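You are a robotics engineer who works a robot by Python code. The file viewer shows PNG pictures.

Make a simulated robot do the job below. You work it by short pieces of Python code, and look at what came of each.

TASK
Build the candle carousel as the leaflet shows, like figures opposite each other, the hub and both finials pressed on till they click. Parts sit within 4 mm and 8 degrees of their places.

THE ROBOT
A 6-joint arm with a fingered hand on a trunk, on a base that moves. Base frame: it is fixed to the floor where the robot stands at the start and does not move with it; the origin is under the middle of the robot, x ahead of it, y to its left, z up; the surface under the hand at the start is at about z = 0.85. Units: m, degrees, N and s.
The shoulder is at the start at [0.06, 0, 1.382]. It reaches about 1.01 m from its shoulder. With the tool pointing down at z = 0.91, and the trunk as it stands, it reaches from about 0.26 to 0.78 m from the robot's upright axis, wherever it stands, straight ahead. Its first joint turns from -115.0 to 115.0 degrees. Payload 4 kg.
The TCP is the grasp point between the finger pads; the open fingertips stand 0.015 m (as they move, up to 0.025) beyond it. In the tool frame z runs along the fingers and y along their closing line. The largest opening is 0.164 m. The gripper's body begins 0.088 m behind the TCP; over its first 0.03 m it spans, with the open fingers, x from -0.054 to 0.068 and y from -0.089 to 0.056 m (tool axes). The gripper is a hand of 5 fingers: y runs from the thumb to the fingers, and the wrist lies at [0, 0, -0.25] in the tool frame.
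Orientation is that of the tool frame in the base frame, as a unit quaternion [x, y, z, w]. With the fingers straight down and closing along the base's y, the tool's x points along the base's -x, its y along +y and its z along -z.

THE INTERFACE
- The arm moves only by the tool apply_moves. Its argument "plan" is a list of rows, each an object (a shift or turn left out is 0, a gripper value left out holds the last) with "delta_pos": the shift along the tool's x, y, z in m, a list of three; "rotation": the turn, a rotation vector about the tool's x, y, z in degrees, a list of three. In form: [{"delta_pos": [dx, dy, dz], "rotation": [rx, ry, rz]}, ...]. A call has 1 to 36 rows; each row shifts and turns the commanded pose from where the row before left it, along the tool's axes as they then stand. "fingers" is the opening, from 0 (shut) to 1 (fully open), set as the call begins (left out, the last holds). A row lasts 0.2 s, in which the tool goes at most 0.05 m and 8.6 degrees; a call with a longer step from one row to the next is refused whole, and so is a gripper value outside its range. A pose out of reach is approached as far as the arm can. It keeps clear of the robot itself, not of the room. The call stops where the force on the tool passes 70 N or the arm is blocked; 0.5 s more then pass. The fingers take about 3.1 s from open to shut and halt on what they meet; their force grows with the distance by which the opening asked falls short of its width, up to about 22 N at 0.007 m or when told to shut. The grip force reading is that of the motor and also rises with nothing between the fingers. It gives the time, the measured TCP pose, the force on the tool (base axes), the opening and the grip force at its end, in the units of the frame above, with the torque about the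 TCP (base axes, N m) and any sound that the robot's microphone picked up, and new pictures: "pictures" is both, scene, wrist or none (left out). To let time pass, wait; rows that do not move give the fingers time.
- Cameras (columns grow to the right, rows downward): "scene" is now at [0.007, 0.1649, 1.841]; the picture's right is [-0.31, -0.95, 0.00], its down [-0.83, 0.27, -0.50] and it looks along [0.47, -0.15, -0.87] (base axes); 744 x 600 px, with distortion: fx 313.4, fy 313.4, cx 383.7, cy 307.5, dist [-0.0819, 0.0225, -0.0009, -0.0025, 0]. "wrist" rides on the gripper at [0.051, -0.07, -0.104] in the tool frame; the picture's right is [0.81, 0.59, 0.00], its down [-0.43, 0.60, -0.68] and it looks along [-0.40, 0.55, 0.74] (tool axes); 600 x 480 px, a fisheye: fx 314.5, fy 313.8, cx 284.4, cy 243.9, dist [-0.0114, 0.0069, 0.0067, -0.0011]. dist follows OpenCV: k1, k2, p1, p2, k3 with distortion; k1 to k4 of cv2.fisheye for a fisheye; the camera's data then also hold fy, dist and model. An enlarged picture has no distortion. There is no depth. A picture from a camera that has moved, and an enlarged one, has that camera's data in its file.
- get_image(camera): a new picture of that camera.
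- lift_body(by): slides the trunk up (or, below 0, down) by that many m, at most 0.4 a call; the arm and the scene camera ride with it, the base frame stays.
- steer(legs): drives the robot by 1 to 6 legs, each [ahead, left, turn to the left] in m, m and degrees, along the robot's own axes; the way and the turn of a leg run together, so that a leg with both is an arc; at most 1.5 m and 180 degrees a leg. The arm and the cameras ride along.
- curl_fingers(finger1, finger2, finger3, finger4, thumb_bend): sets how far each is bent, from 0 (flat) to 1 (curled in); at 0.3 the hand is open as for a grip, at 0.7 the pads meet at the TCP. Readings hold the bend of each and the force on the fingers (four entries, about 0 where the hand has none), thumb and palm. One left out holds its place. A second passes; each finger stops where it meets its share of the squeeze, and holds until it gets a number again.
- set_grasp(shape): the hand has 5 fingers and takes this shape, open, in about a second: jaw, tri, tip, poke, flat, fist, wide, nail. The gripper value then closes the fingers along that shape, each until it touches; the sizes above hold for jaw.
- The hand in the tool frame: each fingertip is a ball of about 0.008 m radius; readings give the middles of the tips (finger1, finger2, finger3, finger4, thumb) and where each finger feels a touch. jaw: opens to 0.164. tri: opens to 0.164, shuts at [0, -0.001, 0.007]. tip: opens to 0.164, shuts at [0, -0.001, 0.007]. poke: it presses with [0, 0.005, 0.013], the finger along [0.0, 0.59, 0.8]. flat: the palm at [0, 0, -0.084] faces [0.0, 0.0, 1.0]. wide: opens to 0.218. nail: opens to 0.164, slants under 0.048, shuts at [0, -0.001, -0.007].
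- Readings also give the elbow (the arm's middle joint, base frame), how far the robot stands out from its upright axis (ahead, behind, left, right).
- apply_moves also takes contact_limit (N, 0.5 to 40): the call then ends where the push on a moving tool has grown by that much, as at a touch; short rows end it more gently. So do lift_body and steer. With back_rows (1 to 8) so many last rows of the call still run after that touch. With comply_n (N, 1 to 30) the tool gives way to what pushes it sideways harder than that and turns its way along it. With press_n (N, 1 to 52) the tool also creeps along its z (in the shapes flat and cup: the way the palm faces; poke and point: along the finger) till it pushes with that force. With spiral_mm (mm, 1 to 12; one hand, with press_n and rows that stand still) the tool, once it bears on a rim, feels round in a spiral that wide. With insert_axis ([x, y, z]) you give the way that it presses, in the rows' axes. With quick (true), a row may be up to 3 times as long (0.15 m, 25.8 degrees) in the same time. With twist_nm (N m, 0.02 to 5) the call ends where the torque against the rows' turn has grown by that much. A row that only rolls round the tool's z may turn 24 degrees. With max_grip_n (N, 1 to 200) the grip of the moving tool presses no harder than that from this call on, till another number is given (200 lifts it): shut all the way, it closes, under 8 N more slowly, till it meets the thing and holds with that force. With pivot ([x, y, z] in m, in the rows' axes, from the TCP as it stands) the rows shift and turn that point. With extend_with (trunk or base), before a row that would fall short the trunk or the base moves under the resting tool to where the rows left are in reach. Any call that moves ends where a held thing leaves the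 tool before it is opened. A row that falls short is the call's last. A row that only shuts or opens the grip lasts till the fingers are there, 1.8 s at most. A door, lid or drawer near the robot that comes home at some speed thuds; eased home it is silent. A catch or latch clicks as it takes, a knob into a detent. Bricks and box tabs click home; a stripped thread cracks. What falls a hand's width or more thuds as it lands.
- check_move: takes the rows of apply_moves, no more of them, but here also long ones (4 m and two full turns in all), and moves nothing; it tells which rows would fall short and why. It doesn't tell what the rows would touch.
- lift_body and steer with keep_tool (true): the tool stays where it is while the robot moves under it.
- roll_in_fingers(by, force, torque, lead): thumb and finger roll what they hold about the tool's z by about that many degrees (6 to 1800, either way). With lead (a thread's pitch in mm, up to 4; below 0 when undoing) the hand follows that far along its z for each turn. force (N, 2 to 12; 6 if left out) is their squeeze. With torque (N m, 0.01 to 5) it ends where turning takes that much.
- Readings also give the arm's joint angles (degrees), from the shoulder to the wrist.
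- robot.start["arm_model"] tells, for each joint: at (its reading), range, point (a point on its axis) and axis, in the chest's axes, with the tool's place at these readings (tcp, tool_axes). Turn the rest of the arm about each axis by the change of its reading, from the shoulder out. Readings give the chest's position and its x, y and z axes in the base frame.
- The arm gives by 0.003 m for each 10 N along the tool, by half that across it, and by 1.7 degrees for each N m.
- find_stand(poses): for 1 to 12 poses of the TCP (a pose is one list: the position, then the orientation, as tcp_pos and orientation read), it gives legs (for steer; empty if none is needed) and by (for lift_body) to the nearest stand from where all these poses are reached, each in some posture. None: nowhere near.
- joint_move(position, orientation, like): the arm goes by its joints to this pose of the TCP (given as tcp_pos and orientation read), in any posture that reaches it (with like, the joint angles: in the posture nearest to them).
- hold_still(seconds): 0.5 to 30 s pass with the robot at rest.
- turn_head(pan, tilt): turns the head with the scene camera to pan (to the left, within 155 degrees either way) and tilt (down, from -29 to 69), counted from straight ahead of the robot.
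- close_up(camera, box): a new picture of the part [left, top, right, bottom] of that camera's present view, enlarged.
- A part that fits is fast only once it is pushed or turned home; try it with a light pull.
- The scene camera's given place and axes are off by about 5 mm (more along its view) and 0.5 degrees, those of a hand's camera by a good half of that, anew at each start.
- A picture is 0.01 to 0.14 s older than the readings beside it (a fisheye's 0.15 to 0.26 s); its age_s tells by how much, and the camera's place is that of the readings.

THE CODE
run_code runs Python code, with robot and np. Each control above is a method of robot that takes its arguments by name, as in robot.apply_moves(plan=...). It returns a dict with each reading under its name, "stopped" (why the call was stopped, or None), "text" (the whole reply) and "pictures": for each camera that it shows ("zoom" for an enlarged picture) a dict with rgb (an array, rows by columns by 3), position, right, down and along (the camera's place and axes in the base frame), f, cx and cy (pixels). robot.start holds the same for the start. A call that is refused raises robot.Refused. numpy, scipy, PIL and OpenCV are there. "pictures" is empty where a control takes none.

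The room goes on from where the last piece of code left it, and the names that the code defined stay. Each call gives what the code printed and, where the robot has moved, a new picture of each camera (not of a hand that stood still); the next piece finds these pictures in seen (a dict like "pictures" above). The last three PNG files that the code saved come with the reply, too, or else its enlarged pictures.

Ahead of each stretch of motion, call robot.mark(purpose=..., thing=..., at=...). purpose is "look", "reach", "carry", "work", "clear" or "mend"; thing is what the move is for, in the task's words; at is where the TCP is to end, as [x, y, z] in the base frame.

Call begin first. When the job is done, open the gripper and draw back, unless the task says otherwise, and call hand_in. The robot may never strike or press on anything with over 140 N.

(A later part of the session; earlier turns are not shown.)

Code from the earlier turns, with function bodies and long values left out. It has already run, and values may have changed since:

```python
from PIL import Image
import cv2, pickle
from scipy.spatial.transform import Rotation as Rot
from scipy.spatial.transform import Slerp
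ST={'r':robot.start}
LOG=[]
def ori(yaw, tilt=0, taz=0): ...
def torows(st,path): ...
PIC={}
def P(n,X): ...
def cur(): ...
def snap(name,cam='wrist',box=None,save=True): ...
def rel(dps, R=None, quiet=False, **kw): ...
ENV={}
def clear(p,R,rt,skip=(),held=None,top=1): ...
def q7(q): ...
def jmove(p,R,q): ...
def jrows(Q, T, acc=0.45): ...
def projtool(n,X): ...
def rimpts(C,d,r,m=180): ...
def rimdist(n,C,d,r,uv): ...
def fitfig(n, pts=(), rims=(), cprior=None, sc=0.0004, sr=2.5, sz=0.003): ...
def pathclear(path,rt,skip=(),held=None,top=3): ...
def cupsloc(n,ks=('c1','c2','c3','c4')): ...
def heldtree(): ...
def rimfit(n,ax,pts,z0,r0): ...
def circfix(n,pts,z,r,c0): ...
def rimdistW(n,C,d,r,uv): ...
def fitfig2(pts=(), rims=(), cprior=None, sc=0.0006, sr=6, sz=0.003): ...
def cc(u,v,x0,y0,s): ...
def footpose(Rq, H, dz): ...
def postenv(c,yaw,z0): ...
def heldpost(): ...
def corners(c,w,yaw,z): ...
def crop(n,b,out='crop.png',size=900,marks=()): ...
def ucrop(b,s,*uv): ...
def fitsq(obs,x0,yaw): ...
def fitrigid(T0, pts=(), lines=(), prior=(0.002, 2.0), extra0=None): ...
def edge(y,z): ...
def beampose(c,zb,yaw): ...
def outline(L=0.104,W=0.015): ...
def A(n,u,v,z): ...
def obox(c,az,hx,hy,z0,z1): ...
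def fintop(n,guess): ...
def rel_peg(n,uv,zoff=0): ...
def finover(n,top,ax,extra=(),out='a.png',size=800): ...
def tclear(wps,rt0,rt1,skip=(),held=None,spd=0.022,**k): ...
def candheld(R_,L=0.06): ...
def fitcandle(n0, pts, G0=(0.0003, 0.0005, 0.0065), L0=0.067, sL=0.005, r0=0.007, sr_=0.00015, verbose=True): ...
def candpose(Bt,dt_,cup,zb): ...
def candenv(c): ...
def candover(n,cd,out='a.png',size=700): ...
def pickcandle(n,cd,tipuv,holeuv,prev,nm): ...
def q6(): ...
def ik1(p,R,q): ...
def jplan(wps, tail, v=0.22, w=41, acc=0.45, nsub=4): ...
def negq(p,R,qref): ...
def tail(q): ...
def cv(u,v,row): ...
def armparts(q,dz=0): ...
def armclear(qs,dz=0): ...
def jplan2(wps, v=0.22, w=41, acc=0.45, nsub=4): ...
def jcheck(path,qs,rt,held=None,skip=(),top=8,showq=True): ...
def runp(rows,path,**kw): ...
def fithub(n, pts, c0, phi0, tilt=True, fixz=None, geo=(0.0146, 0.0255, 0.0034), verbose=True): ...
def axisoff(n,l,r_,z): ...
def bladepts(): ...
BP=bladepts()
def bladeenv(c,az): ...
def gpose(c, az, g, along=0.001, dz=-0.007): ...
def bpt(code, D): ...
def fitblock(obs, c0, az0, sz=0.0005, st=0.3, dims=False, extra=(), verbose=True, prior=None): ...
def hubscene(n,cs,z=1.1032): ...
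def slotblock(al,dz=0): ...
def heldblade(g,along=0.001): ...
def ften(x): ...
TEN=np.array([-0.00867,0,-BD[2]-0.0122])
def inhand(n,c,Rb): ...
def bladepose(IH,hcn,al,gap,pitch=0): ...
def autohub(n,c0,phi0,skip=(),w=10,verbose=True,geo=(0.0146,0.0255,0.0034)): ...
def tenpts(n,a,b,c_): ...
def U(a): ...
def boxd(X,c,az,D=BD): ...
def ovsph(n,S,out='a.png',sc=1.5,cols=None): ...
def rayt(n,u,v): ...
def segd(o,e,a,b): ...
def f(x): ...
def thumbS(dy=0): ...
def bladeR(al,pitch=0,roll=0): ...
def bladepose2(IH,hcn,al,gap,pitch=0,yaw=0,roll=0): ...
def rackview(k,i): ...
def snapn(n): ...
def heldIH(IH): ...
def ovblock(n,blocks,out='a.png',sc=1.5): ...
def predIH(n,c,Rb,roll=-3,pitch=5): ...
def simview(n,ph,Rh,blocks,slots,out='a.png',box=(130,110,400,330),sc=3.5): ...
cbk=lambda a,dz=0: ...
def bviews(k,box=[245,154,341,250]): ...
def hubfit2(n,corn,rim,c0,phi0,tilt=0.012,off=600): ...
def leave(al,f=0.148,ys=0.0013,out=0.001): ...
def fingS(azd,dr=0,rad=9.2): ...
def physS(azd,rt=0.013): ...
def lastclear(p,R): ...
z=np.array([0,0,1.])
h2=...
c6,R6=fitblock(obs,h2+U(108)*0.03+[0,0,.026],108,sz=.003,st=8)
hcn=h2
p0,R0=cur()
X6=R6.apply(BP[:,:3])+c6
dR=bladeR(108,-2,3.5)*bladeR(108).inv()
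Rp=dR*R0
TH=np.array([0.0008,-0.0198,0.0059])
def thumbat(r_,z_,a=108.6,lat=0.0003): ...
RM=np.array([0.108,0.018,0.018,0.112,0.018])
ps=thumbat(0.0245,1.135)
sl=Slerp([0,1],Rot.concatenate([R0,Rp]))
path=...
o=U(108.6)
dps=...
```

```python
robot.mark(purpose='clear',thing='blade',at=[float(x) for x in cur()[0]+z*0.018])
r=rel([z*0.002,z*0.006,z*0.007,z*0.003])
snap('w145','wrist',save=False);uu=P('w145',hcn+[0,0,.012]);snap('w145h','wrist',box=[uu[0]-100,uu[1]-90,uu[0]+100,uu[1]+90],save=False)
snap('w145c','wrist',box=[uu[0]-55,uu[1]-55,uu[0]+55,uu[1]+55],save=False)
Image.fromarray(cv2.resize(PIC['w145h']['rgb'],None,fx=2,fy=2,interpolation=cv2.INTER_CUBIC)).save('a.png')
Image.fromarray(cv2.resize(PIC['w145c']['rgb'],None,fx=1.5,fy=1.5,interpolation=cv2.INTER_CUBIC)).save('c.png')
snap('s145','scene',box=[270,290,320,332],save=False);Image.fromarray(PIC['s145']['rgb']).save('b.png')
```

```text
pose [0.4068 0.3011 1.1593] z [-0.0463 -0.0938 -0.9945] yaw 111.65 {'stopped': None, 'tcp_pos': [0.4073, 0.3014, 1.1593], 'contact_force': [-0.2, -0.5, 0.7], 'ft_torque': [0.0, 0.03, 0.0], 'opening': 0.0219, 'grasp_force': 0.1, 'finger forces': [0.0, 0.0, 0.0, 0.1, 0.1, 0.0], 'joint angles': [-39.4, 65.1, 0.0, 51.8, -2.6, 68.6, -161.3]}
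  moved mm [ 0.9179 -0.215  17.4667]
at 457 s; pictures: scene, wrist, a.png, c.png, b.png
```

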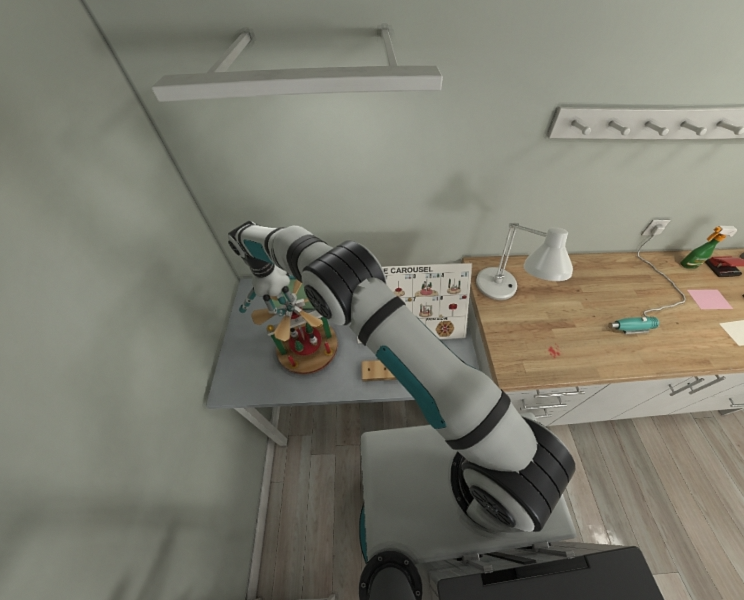

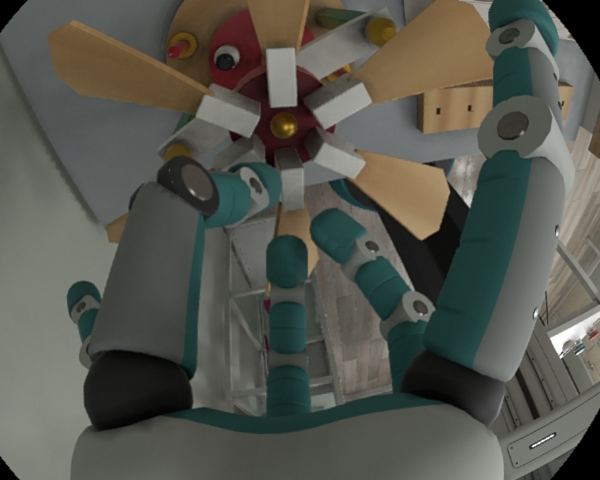

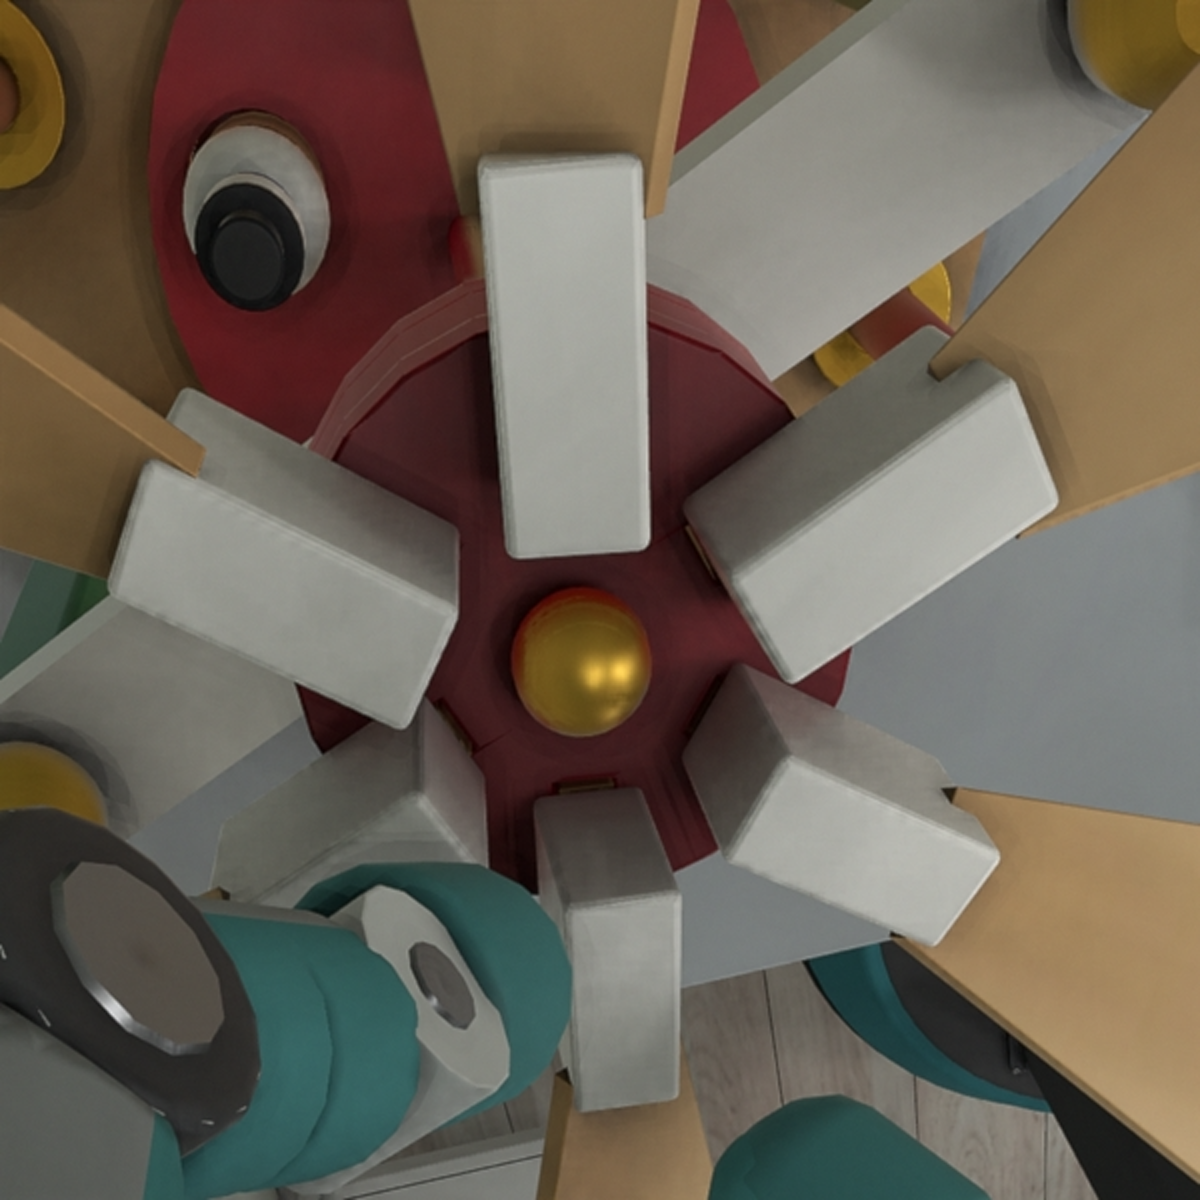

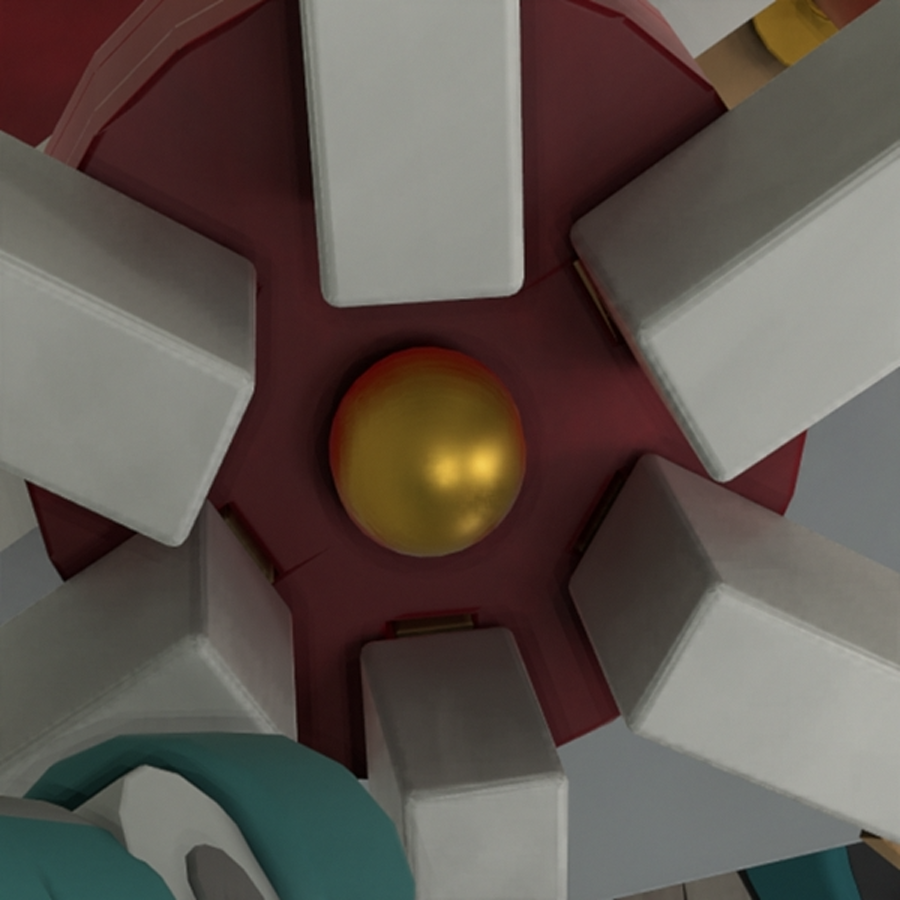

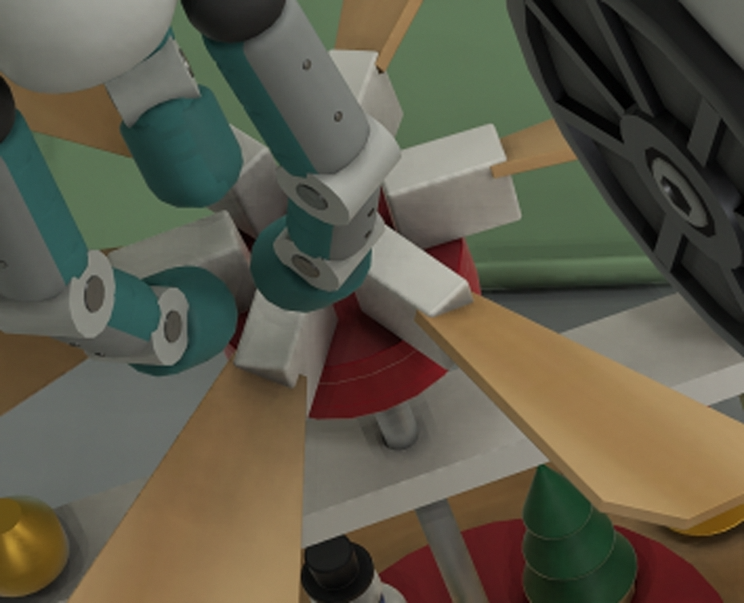

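```python
n='w145h'
D6={348:{(-1,1,0):(506,561),(-1,-1,0):(652,550),(1,1,0):(479,167),(1,-1,0):(643,160)},
48:{(-1,-1,0):(456,610),(-1,1,0):(406,732),(1,1,0):(107,592),(1,-1,0):(148,461),(-1,-1,-1):(460,525),(1,-1,-1):(186,387)},
288:{(-1,1,0):(732,578),(-1,-1,0):(791,686),(1,1,0):(1010,376),(1,-1,0):(1060,503),(-1,1,-1):(684,499),(1,1,-1):(930,324)},
228:{(-1,1,0):(792,756),(-1,-1,0):(725,858),(1,1,0):(1002,856),(1,-1,0):(934,948),(-1,1,-1):(745,663),(-1,-1,-1):(681,761)},
168:{(-1,1,0):(681,891),(-1,-1,0):(570,903),(1,1,0):(680,1101),(1,-1,0):(579,1112),(-1,1,-1):(640,787),(-1,-1,-1):(534,799)},
108:{(-1,-1,0):(420,793),(-1,-1,-1):(425,697),(-1,1,-1):(486,778),(1,-1,-1):(221,821)}}
rim=np.array([(333,460),(393,388),(484,333),(650,324),(722,352),(788,412),(850,652),(838,705),(716,851),(676,870),(510,896),(297,690),(320,750)])/2
h2,phi2=hubfit2(n,np.array([(478,750),(555,781),(620,777)])/2,rim,hcn,48.5,off=0)
for a,d in D6.items():
    obs=[(n,k,u_/2-.25,v_/2-.25) for k,(u_,v_) in d.items()];aa=a-48+phi2
    pr=lambda c_,R_:list((c_+R_.apply(TEN+[0,0,.006])-h2-U(aa)*0.02005)[:2]/0.0004)
    c_,R_=fitblock(obs,h2+U(aa)*0.0295+[0,0,.022],aa,sz=.005,st=3,verbose=False,prior=pr)
    print(a,'top centre rel. ideal (out,left,up)',np.round(bladeR(aa).inv().apply(c_-h2-U(aa)*0.02875-[0,0,.0217])*1000,1),'tenon depth',round(((c_+R_.apply(TEN))-h2)[2]*1000,1),'roll,pitch,yaw',np.round((bladeR(aa).inv()*R_).as_rotvec()*57.3,1))
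crop('s132',(290,190,390,320),out='a.png',size=700);crop('s126',(250,80,370,260),out='b.png',size=600)
```

```text
w145h hub [0.432  0.2911 1.1033] phi 49.34 tilt [0.29 0.19] res [-0.4  0.   0.4  0.1  0.7 -1.  -0.8  1.3 -0.3 -2.   2.6 -0.2 -0.3 -1.8 -0.2  0.3  0.5  2.9 -0.5  0.4  0.3 -0. ]
348 top centre rel. ideal (out,left,up) [1.5 1.  1.7] tenon depth -10.1 roll,pitch,yaw [-2.5  2.6 -1.3]
48 top centre rel. ideal (out,left,up) [1.5 0.2 0.3] tenon depth -11.3 roll,pitch,yaw [-1.1  3.3 -0.6]
288 top centre rel. ideal (out,left,up) [ 1.4 -0.8 -0.9] tenon depth -12.7 roll,pitch,yaw [-0.1  2.4 -0.9]
228 top centre rel. ideal (out,left,up) [ 2.1 -1.  -1.6] tenon depth -13.4 roll,pitch,yaw [-1.2  2.6 -1.9]
168 top centre rel. ideal (out,left,up) [1.2 1.1 0. ] tenon depth -11.9 roll,pitch,yaw [-3.7  1.3 -1.4]
108 top centre rel. ideal (out,left,up) [ 1.4 -0.5 -0.1] tenon depth -11.9 roll,pitch,yaw [ 0.6  2.8 -2.4]
at 457 s; pictures: a.png, b.png
```

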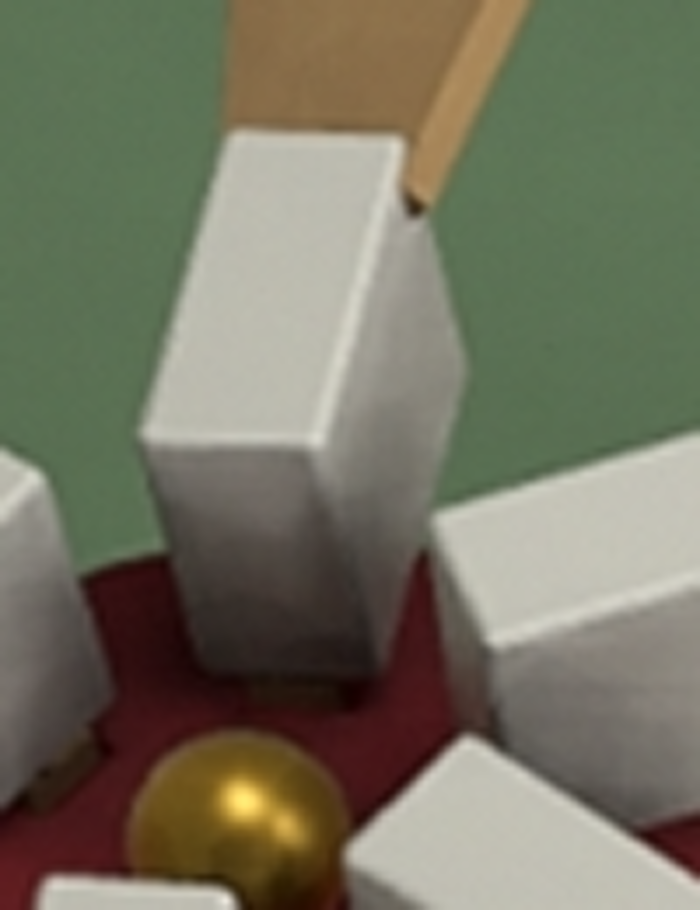

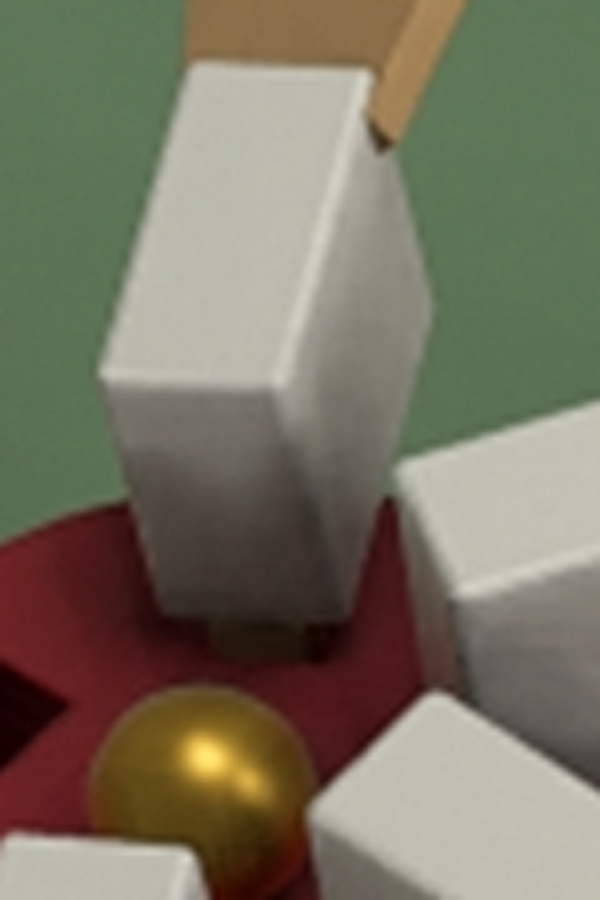

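```python
ENV['b108']=bladeenv(cbk(108.8),108.8)
p0,R0=cur();pe=np.array([0.26,0.0,1.22])
wps=[(p0+[-0.012,-0.014,0.045],ori(106),.15),([0.33,0.17,1.225],ori(80),.22),(pe,ori(45),.22)]
path,qs=jplan2(wps)
rows=jcheck(path,qs,np.array([0.117,0.05,0.05,0.117,0.05]),top=5)
pathclear([cur()]+path,np.array([0.092,0.092,0.092,0.092,0.092]),top=4)
```

```text
[[-39, 64, 54, -2, 67, -161], [-38, 52, 69, 0, 59, -157], [-35, 40, 88, 0, 52, -145], [-31, 30, 104, 0, 46, -134], [-24, 23, 117, 0, 41, -124], [-19, 18, 125, 0, 37, -118]]
clearance [(14.6, 'b48', 4, 0), (16.3, 'b108', 3, 0), (16.7, 'b168', 2, 0), (23.6, 'b228', 1, 0), (28.4, 'b348', 4, 0)]
arm to lamp (0.185, 3, 9, array([0.091, 0.041, 1.66 ]))
12 rows; max 8.2 0.043 every row is in reach
clearance [(8.8, 'b48', 4, 0), (10.3, 'b108', 3, 0), (16.3, 'b168', 2, 0), (21.7, 'b228', 1, 0)]
at 457 s; pictures: scene, wrist
```

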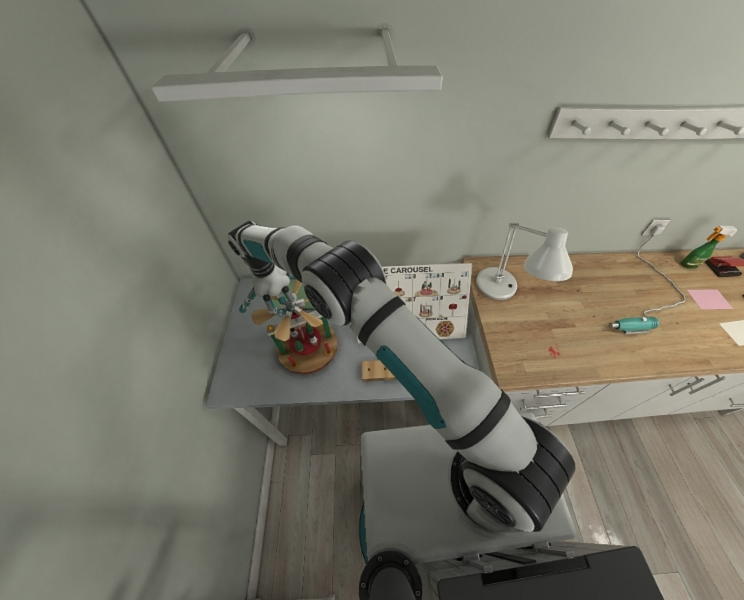

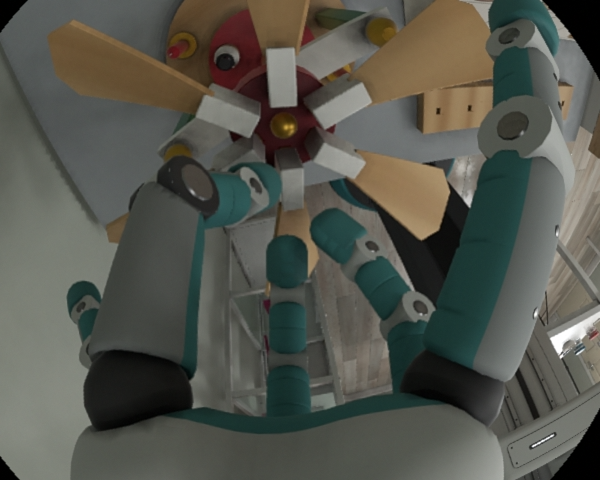

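```python
robot.mark(purpose='clear',thing='candle carousel',at=[float(x) for x in pe])
r=runp(rows,path,fingers=1.0);print(r['text'])
snap('s146','scene',box=[250,268,350,380],save=False);Image.fromarray(cv2.resize(PIC['s146']['rgb'],None,fx=1.5,fy=1.5,interpolation=cv2.INTER_CUBIC)).save('a.png')
snap('w146','wrist',save=False);uu=P('w146',[0.4325,0.29,0.99]);print(uu)
```

```text
pose [0.2583 0.0011 1.2216] z [ 0.0022  0.0053 -1.    ] yaw 44.8 {'stopped': None, 'tcp_pos': [0.2581, 0.0007, 1.2218], 'contact_force': [-0.2, 0.3, 0.0], 'ft_torque': [-0.03, 0.01, -0.02], 'opening': 0.1625, 'grasp_force': 0.0, 'finger forces': [0.1, 0.1, 0.1, 0.0, 0.0, 0.0], 'joint angles': [-18.1, 16.8, 0.0, 126.1, 0.5, 36.9, -117.2]}
err [-1.7393  1.1549  1.6332] [ 0.3034 -0.128  -0.1981]
clock: 459.5
tcp_pos: [0.2581, 0.0007, 1.2218]
orientation: [-0.381, 0.925, 0.002, 0.002]
contact_force: [-0.2, 0.3, 0.0]
ft_torque: [-0.03, 0.01, -0.02]
opening: 0.1625
grasp_force: 0.0
shape: tip
bend: [0.0, 0.3, 0.3, 0.0, 0.3]
finger forces: [0.1, 0.1, 0.1, 0.0, 0.0, 0.0]
fingertips: [[0.1126, -0.0362, -0.0116], [0.0531, 0.0733, 0.0063], [-0.0533, 0.0731, 0.0059], [-0.1131, -0.037, -0.011], [0.0004, -0.0904, 0.0068]]
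joint angles: [-18.1, 16.8, 0.0, 126.1, 0.5, 36.9, -117.2]
elbow: [-0.0071, -0.0886, 1.7694]
joints allow a turn about the tool's z of: [290.0, -50.0]
trunk travel left (down, up): [-0.972, 0.018]
robot x, y, heading: [-0.1985, -0.1274, -0.1]
stands out: [0.575, 0.318, 0.312, 0.309]
chest position: [-0.1961, -0.1277, 1.4429]
chest axes: [[1.0, -0.0023, -0.001], [0.0023, 1.0, -0.0012], [0.001, 0.0012, 1.0]]
head pan, tilt: [-6.0, 53.9]
[152.3929 259.9506]
at 460 s; pictures: scene, wrist, a.png
```

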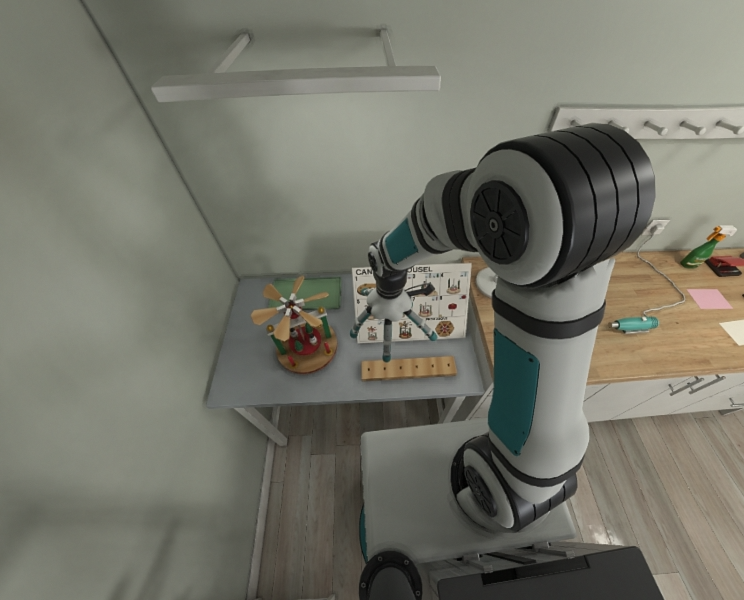

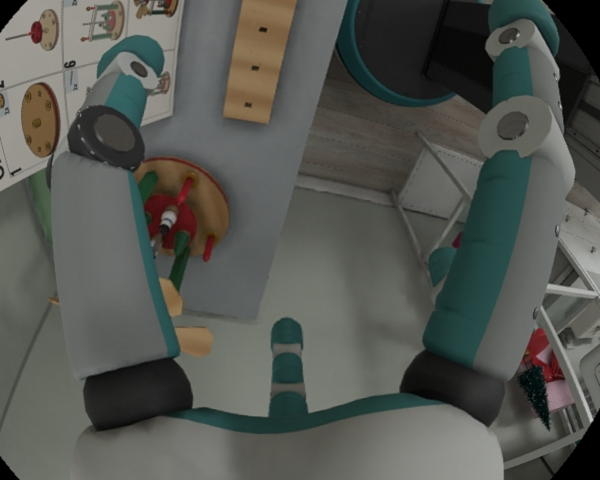

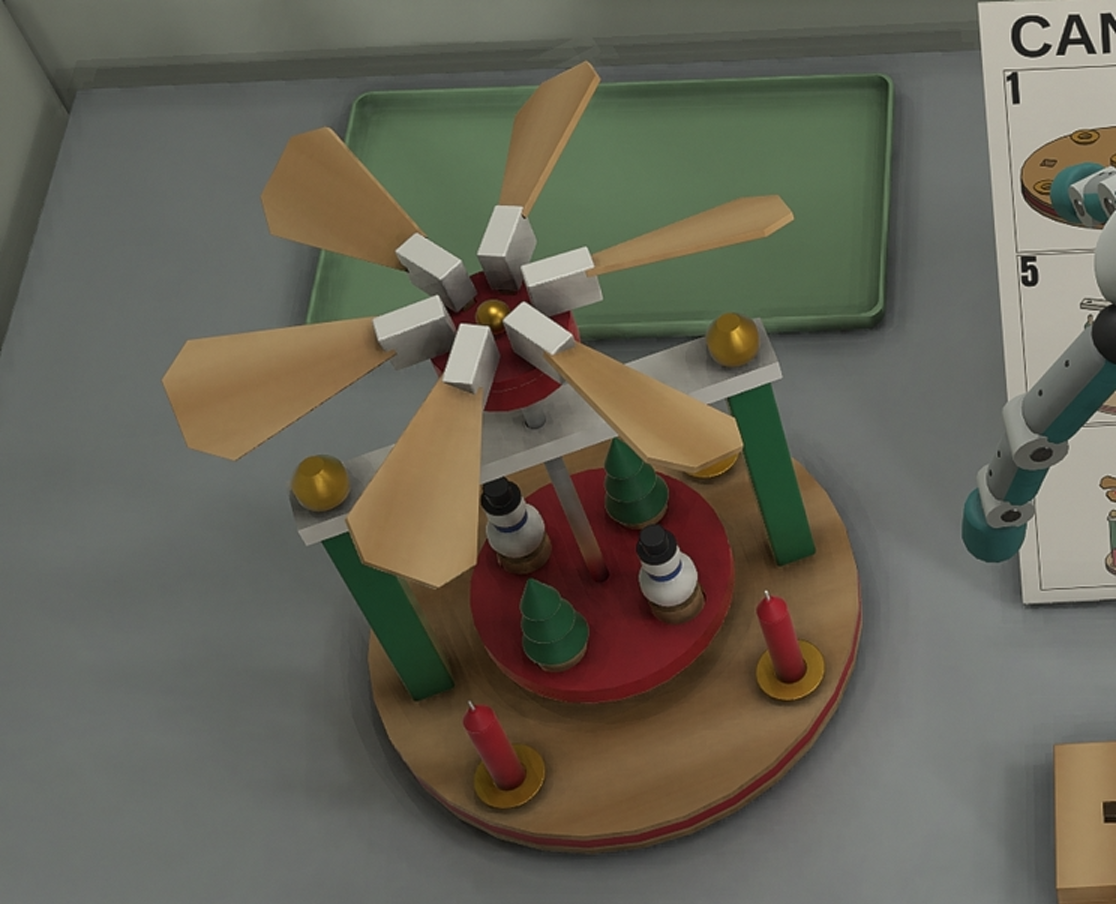

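```python
for L in LOG:
    t=L.get('text','')
    s=[l for l in t.split('\n') if any(w in l.lower() for w in('sound','heard','click','snap','pop','thud','crack'))]
    if s:print(t.split('\n')[0][:60] if 'clock' in t.split('\n')[0] else [l for l in t.split('\n') if 'clock' in l],s)
snap('s147','scene',box=[395,262,478,346],save=False);Image.fromarray(PIC['s147']['rgb']).save('a.png')
snap('s148','scene',box=[262,292,336,346],save=False);Image.fromarray(cv2.resize(PIC['s148']['rgb'],None,fx=1.5,fy=1.5,interpolation=cv2.INTER_CUBIC)).save('b.png')
crop('w137',(360,150,450,250),out='c.png',size=600)
```

```text
clock: 176.0 ['heard: snap']
clock: 179.5 ['heard: pop']
clock: 191.5 ['heard: snap']
clock: 211.4 ['heard: snap']
clock: 315.0 ['heard: snap']
at 460 s; pictures: a.png, b.png, c.png
```

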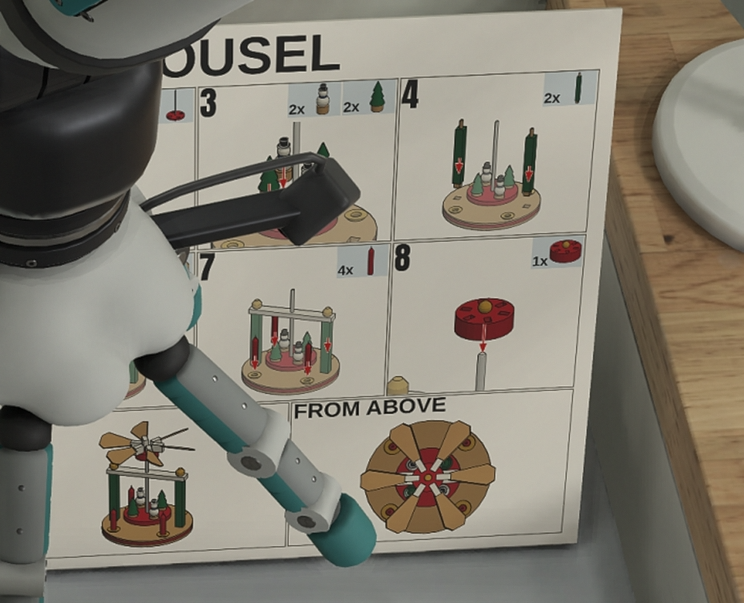

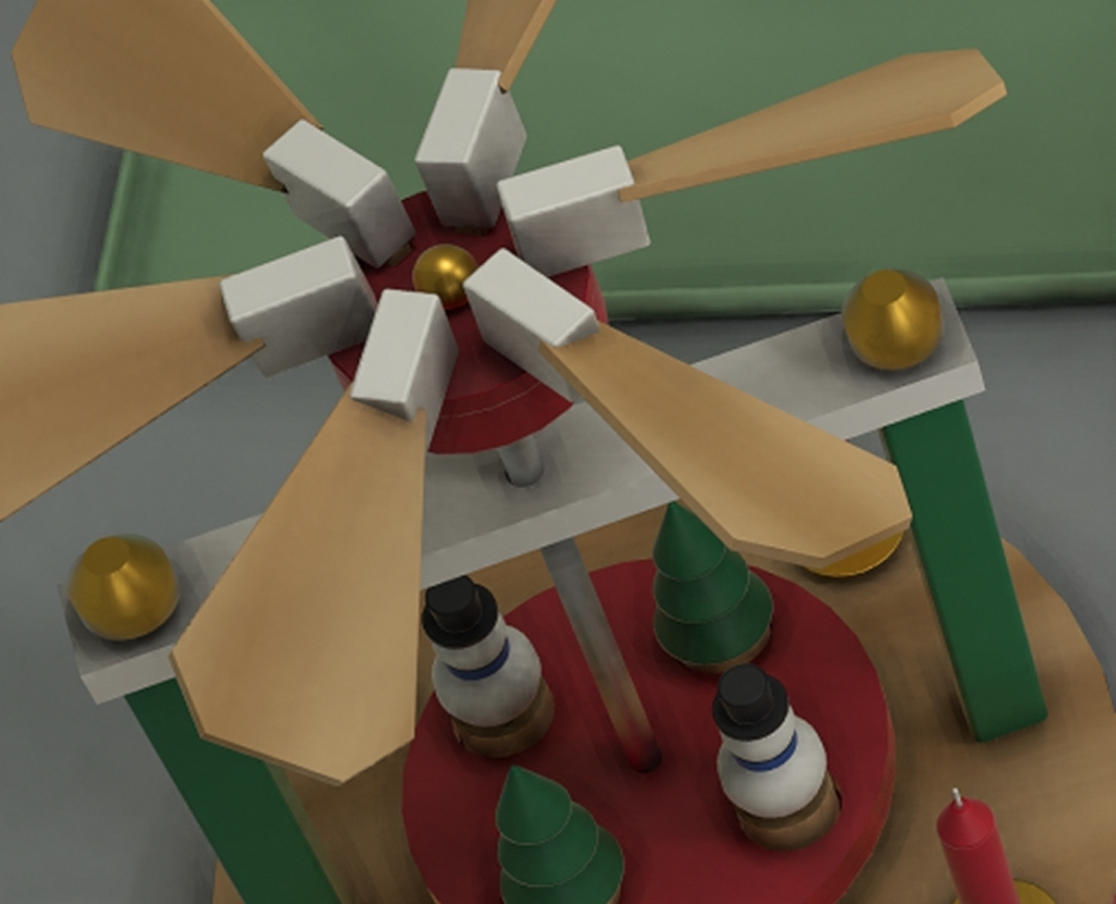

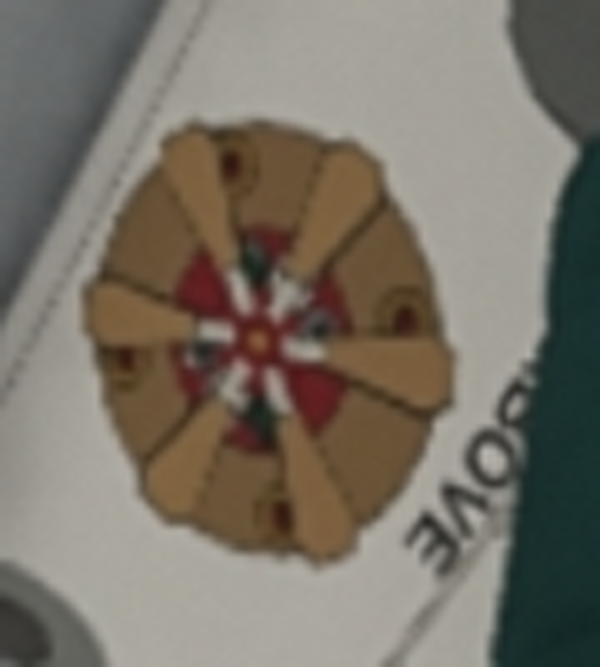

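Request:
hand_in()

```text
Handed in.
```

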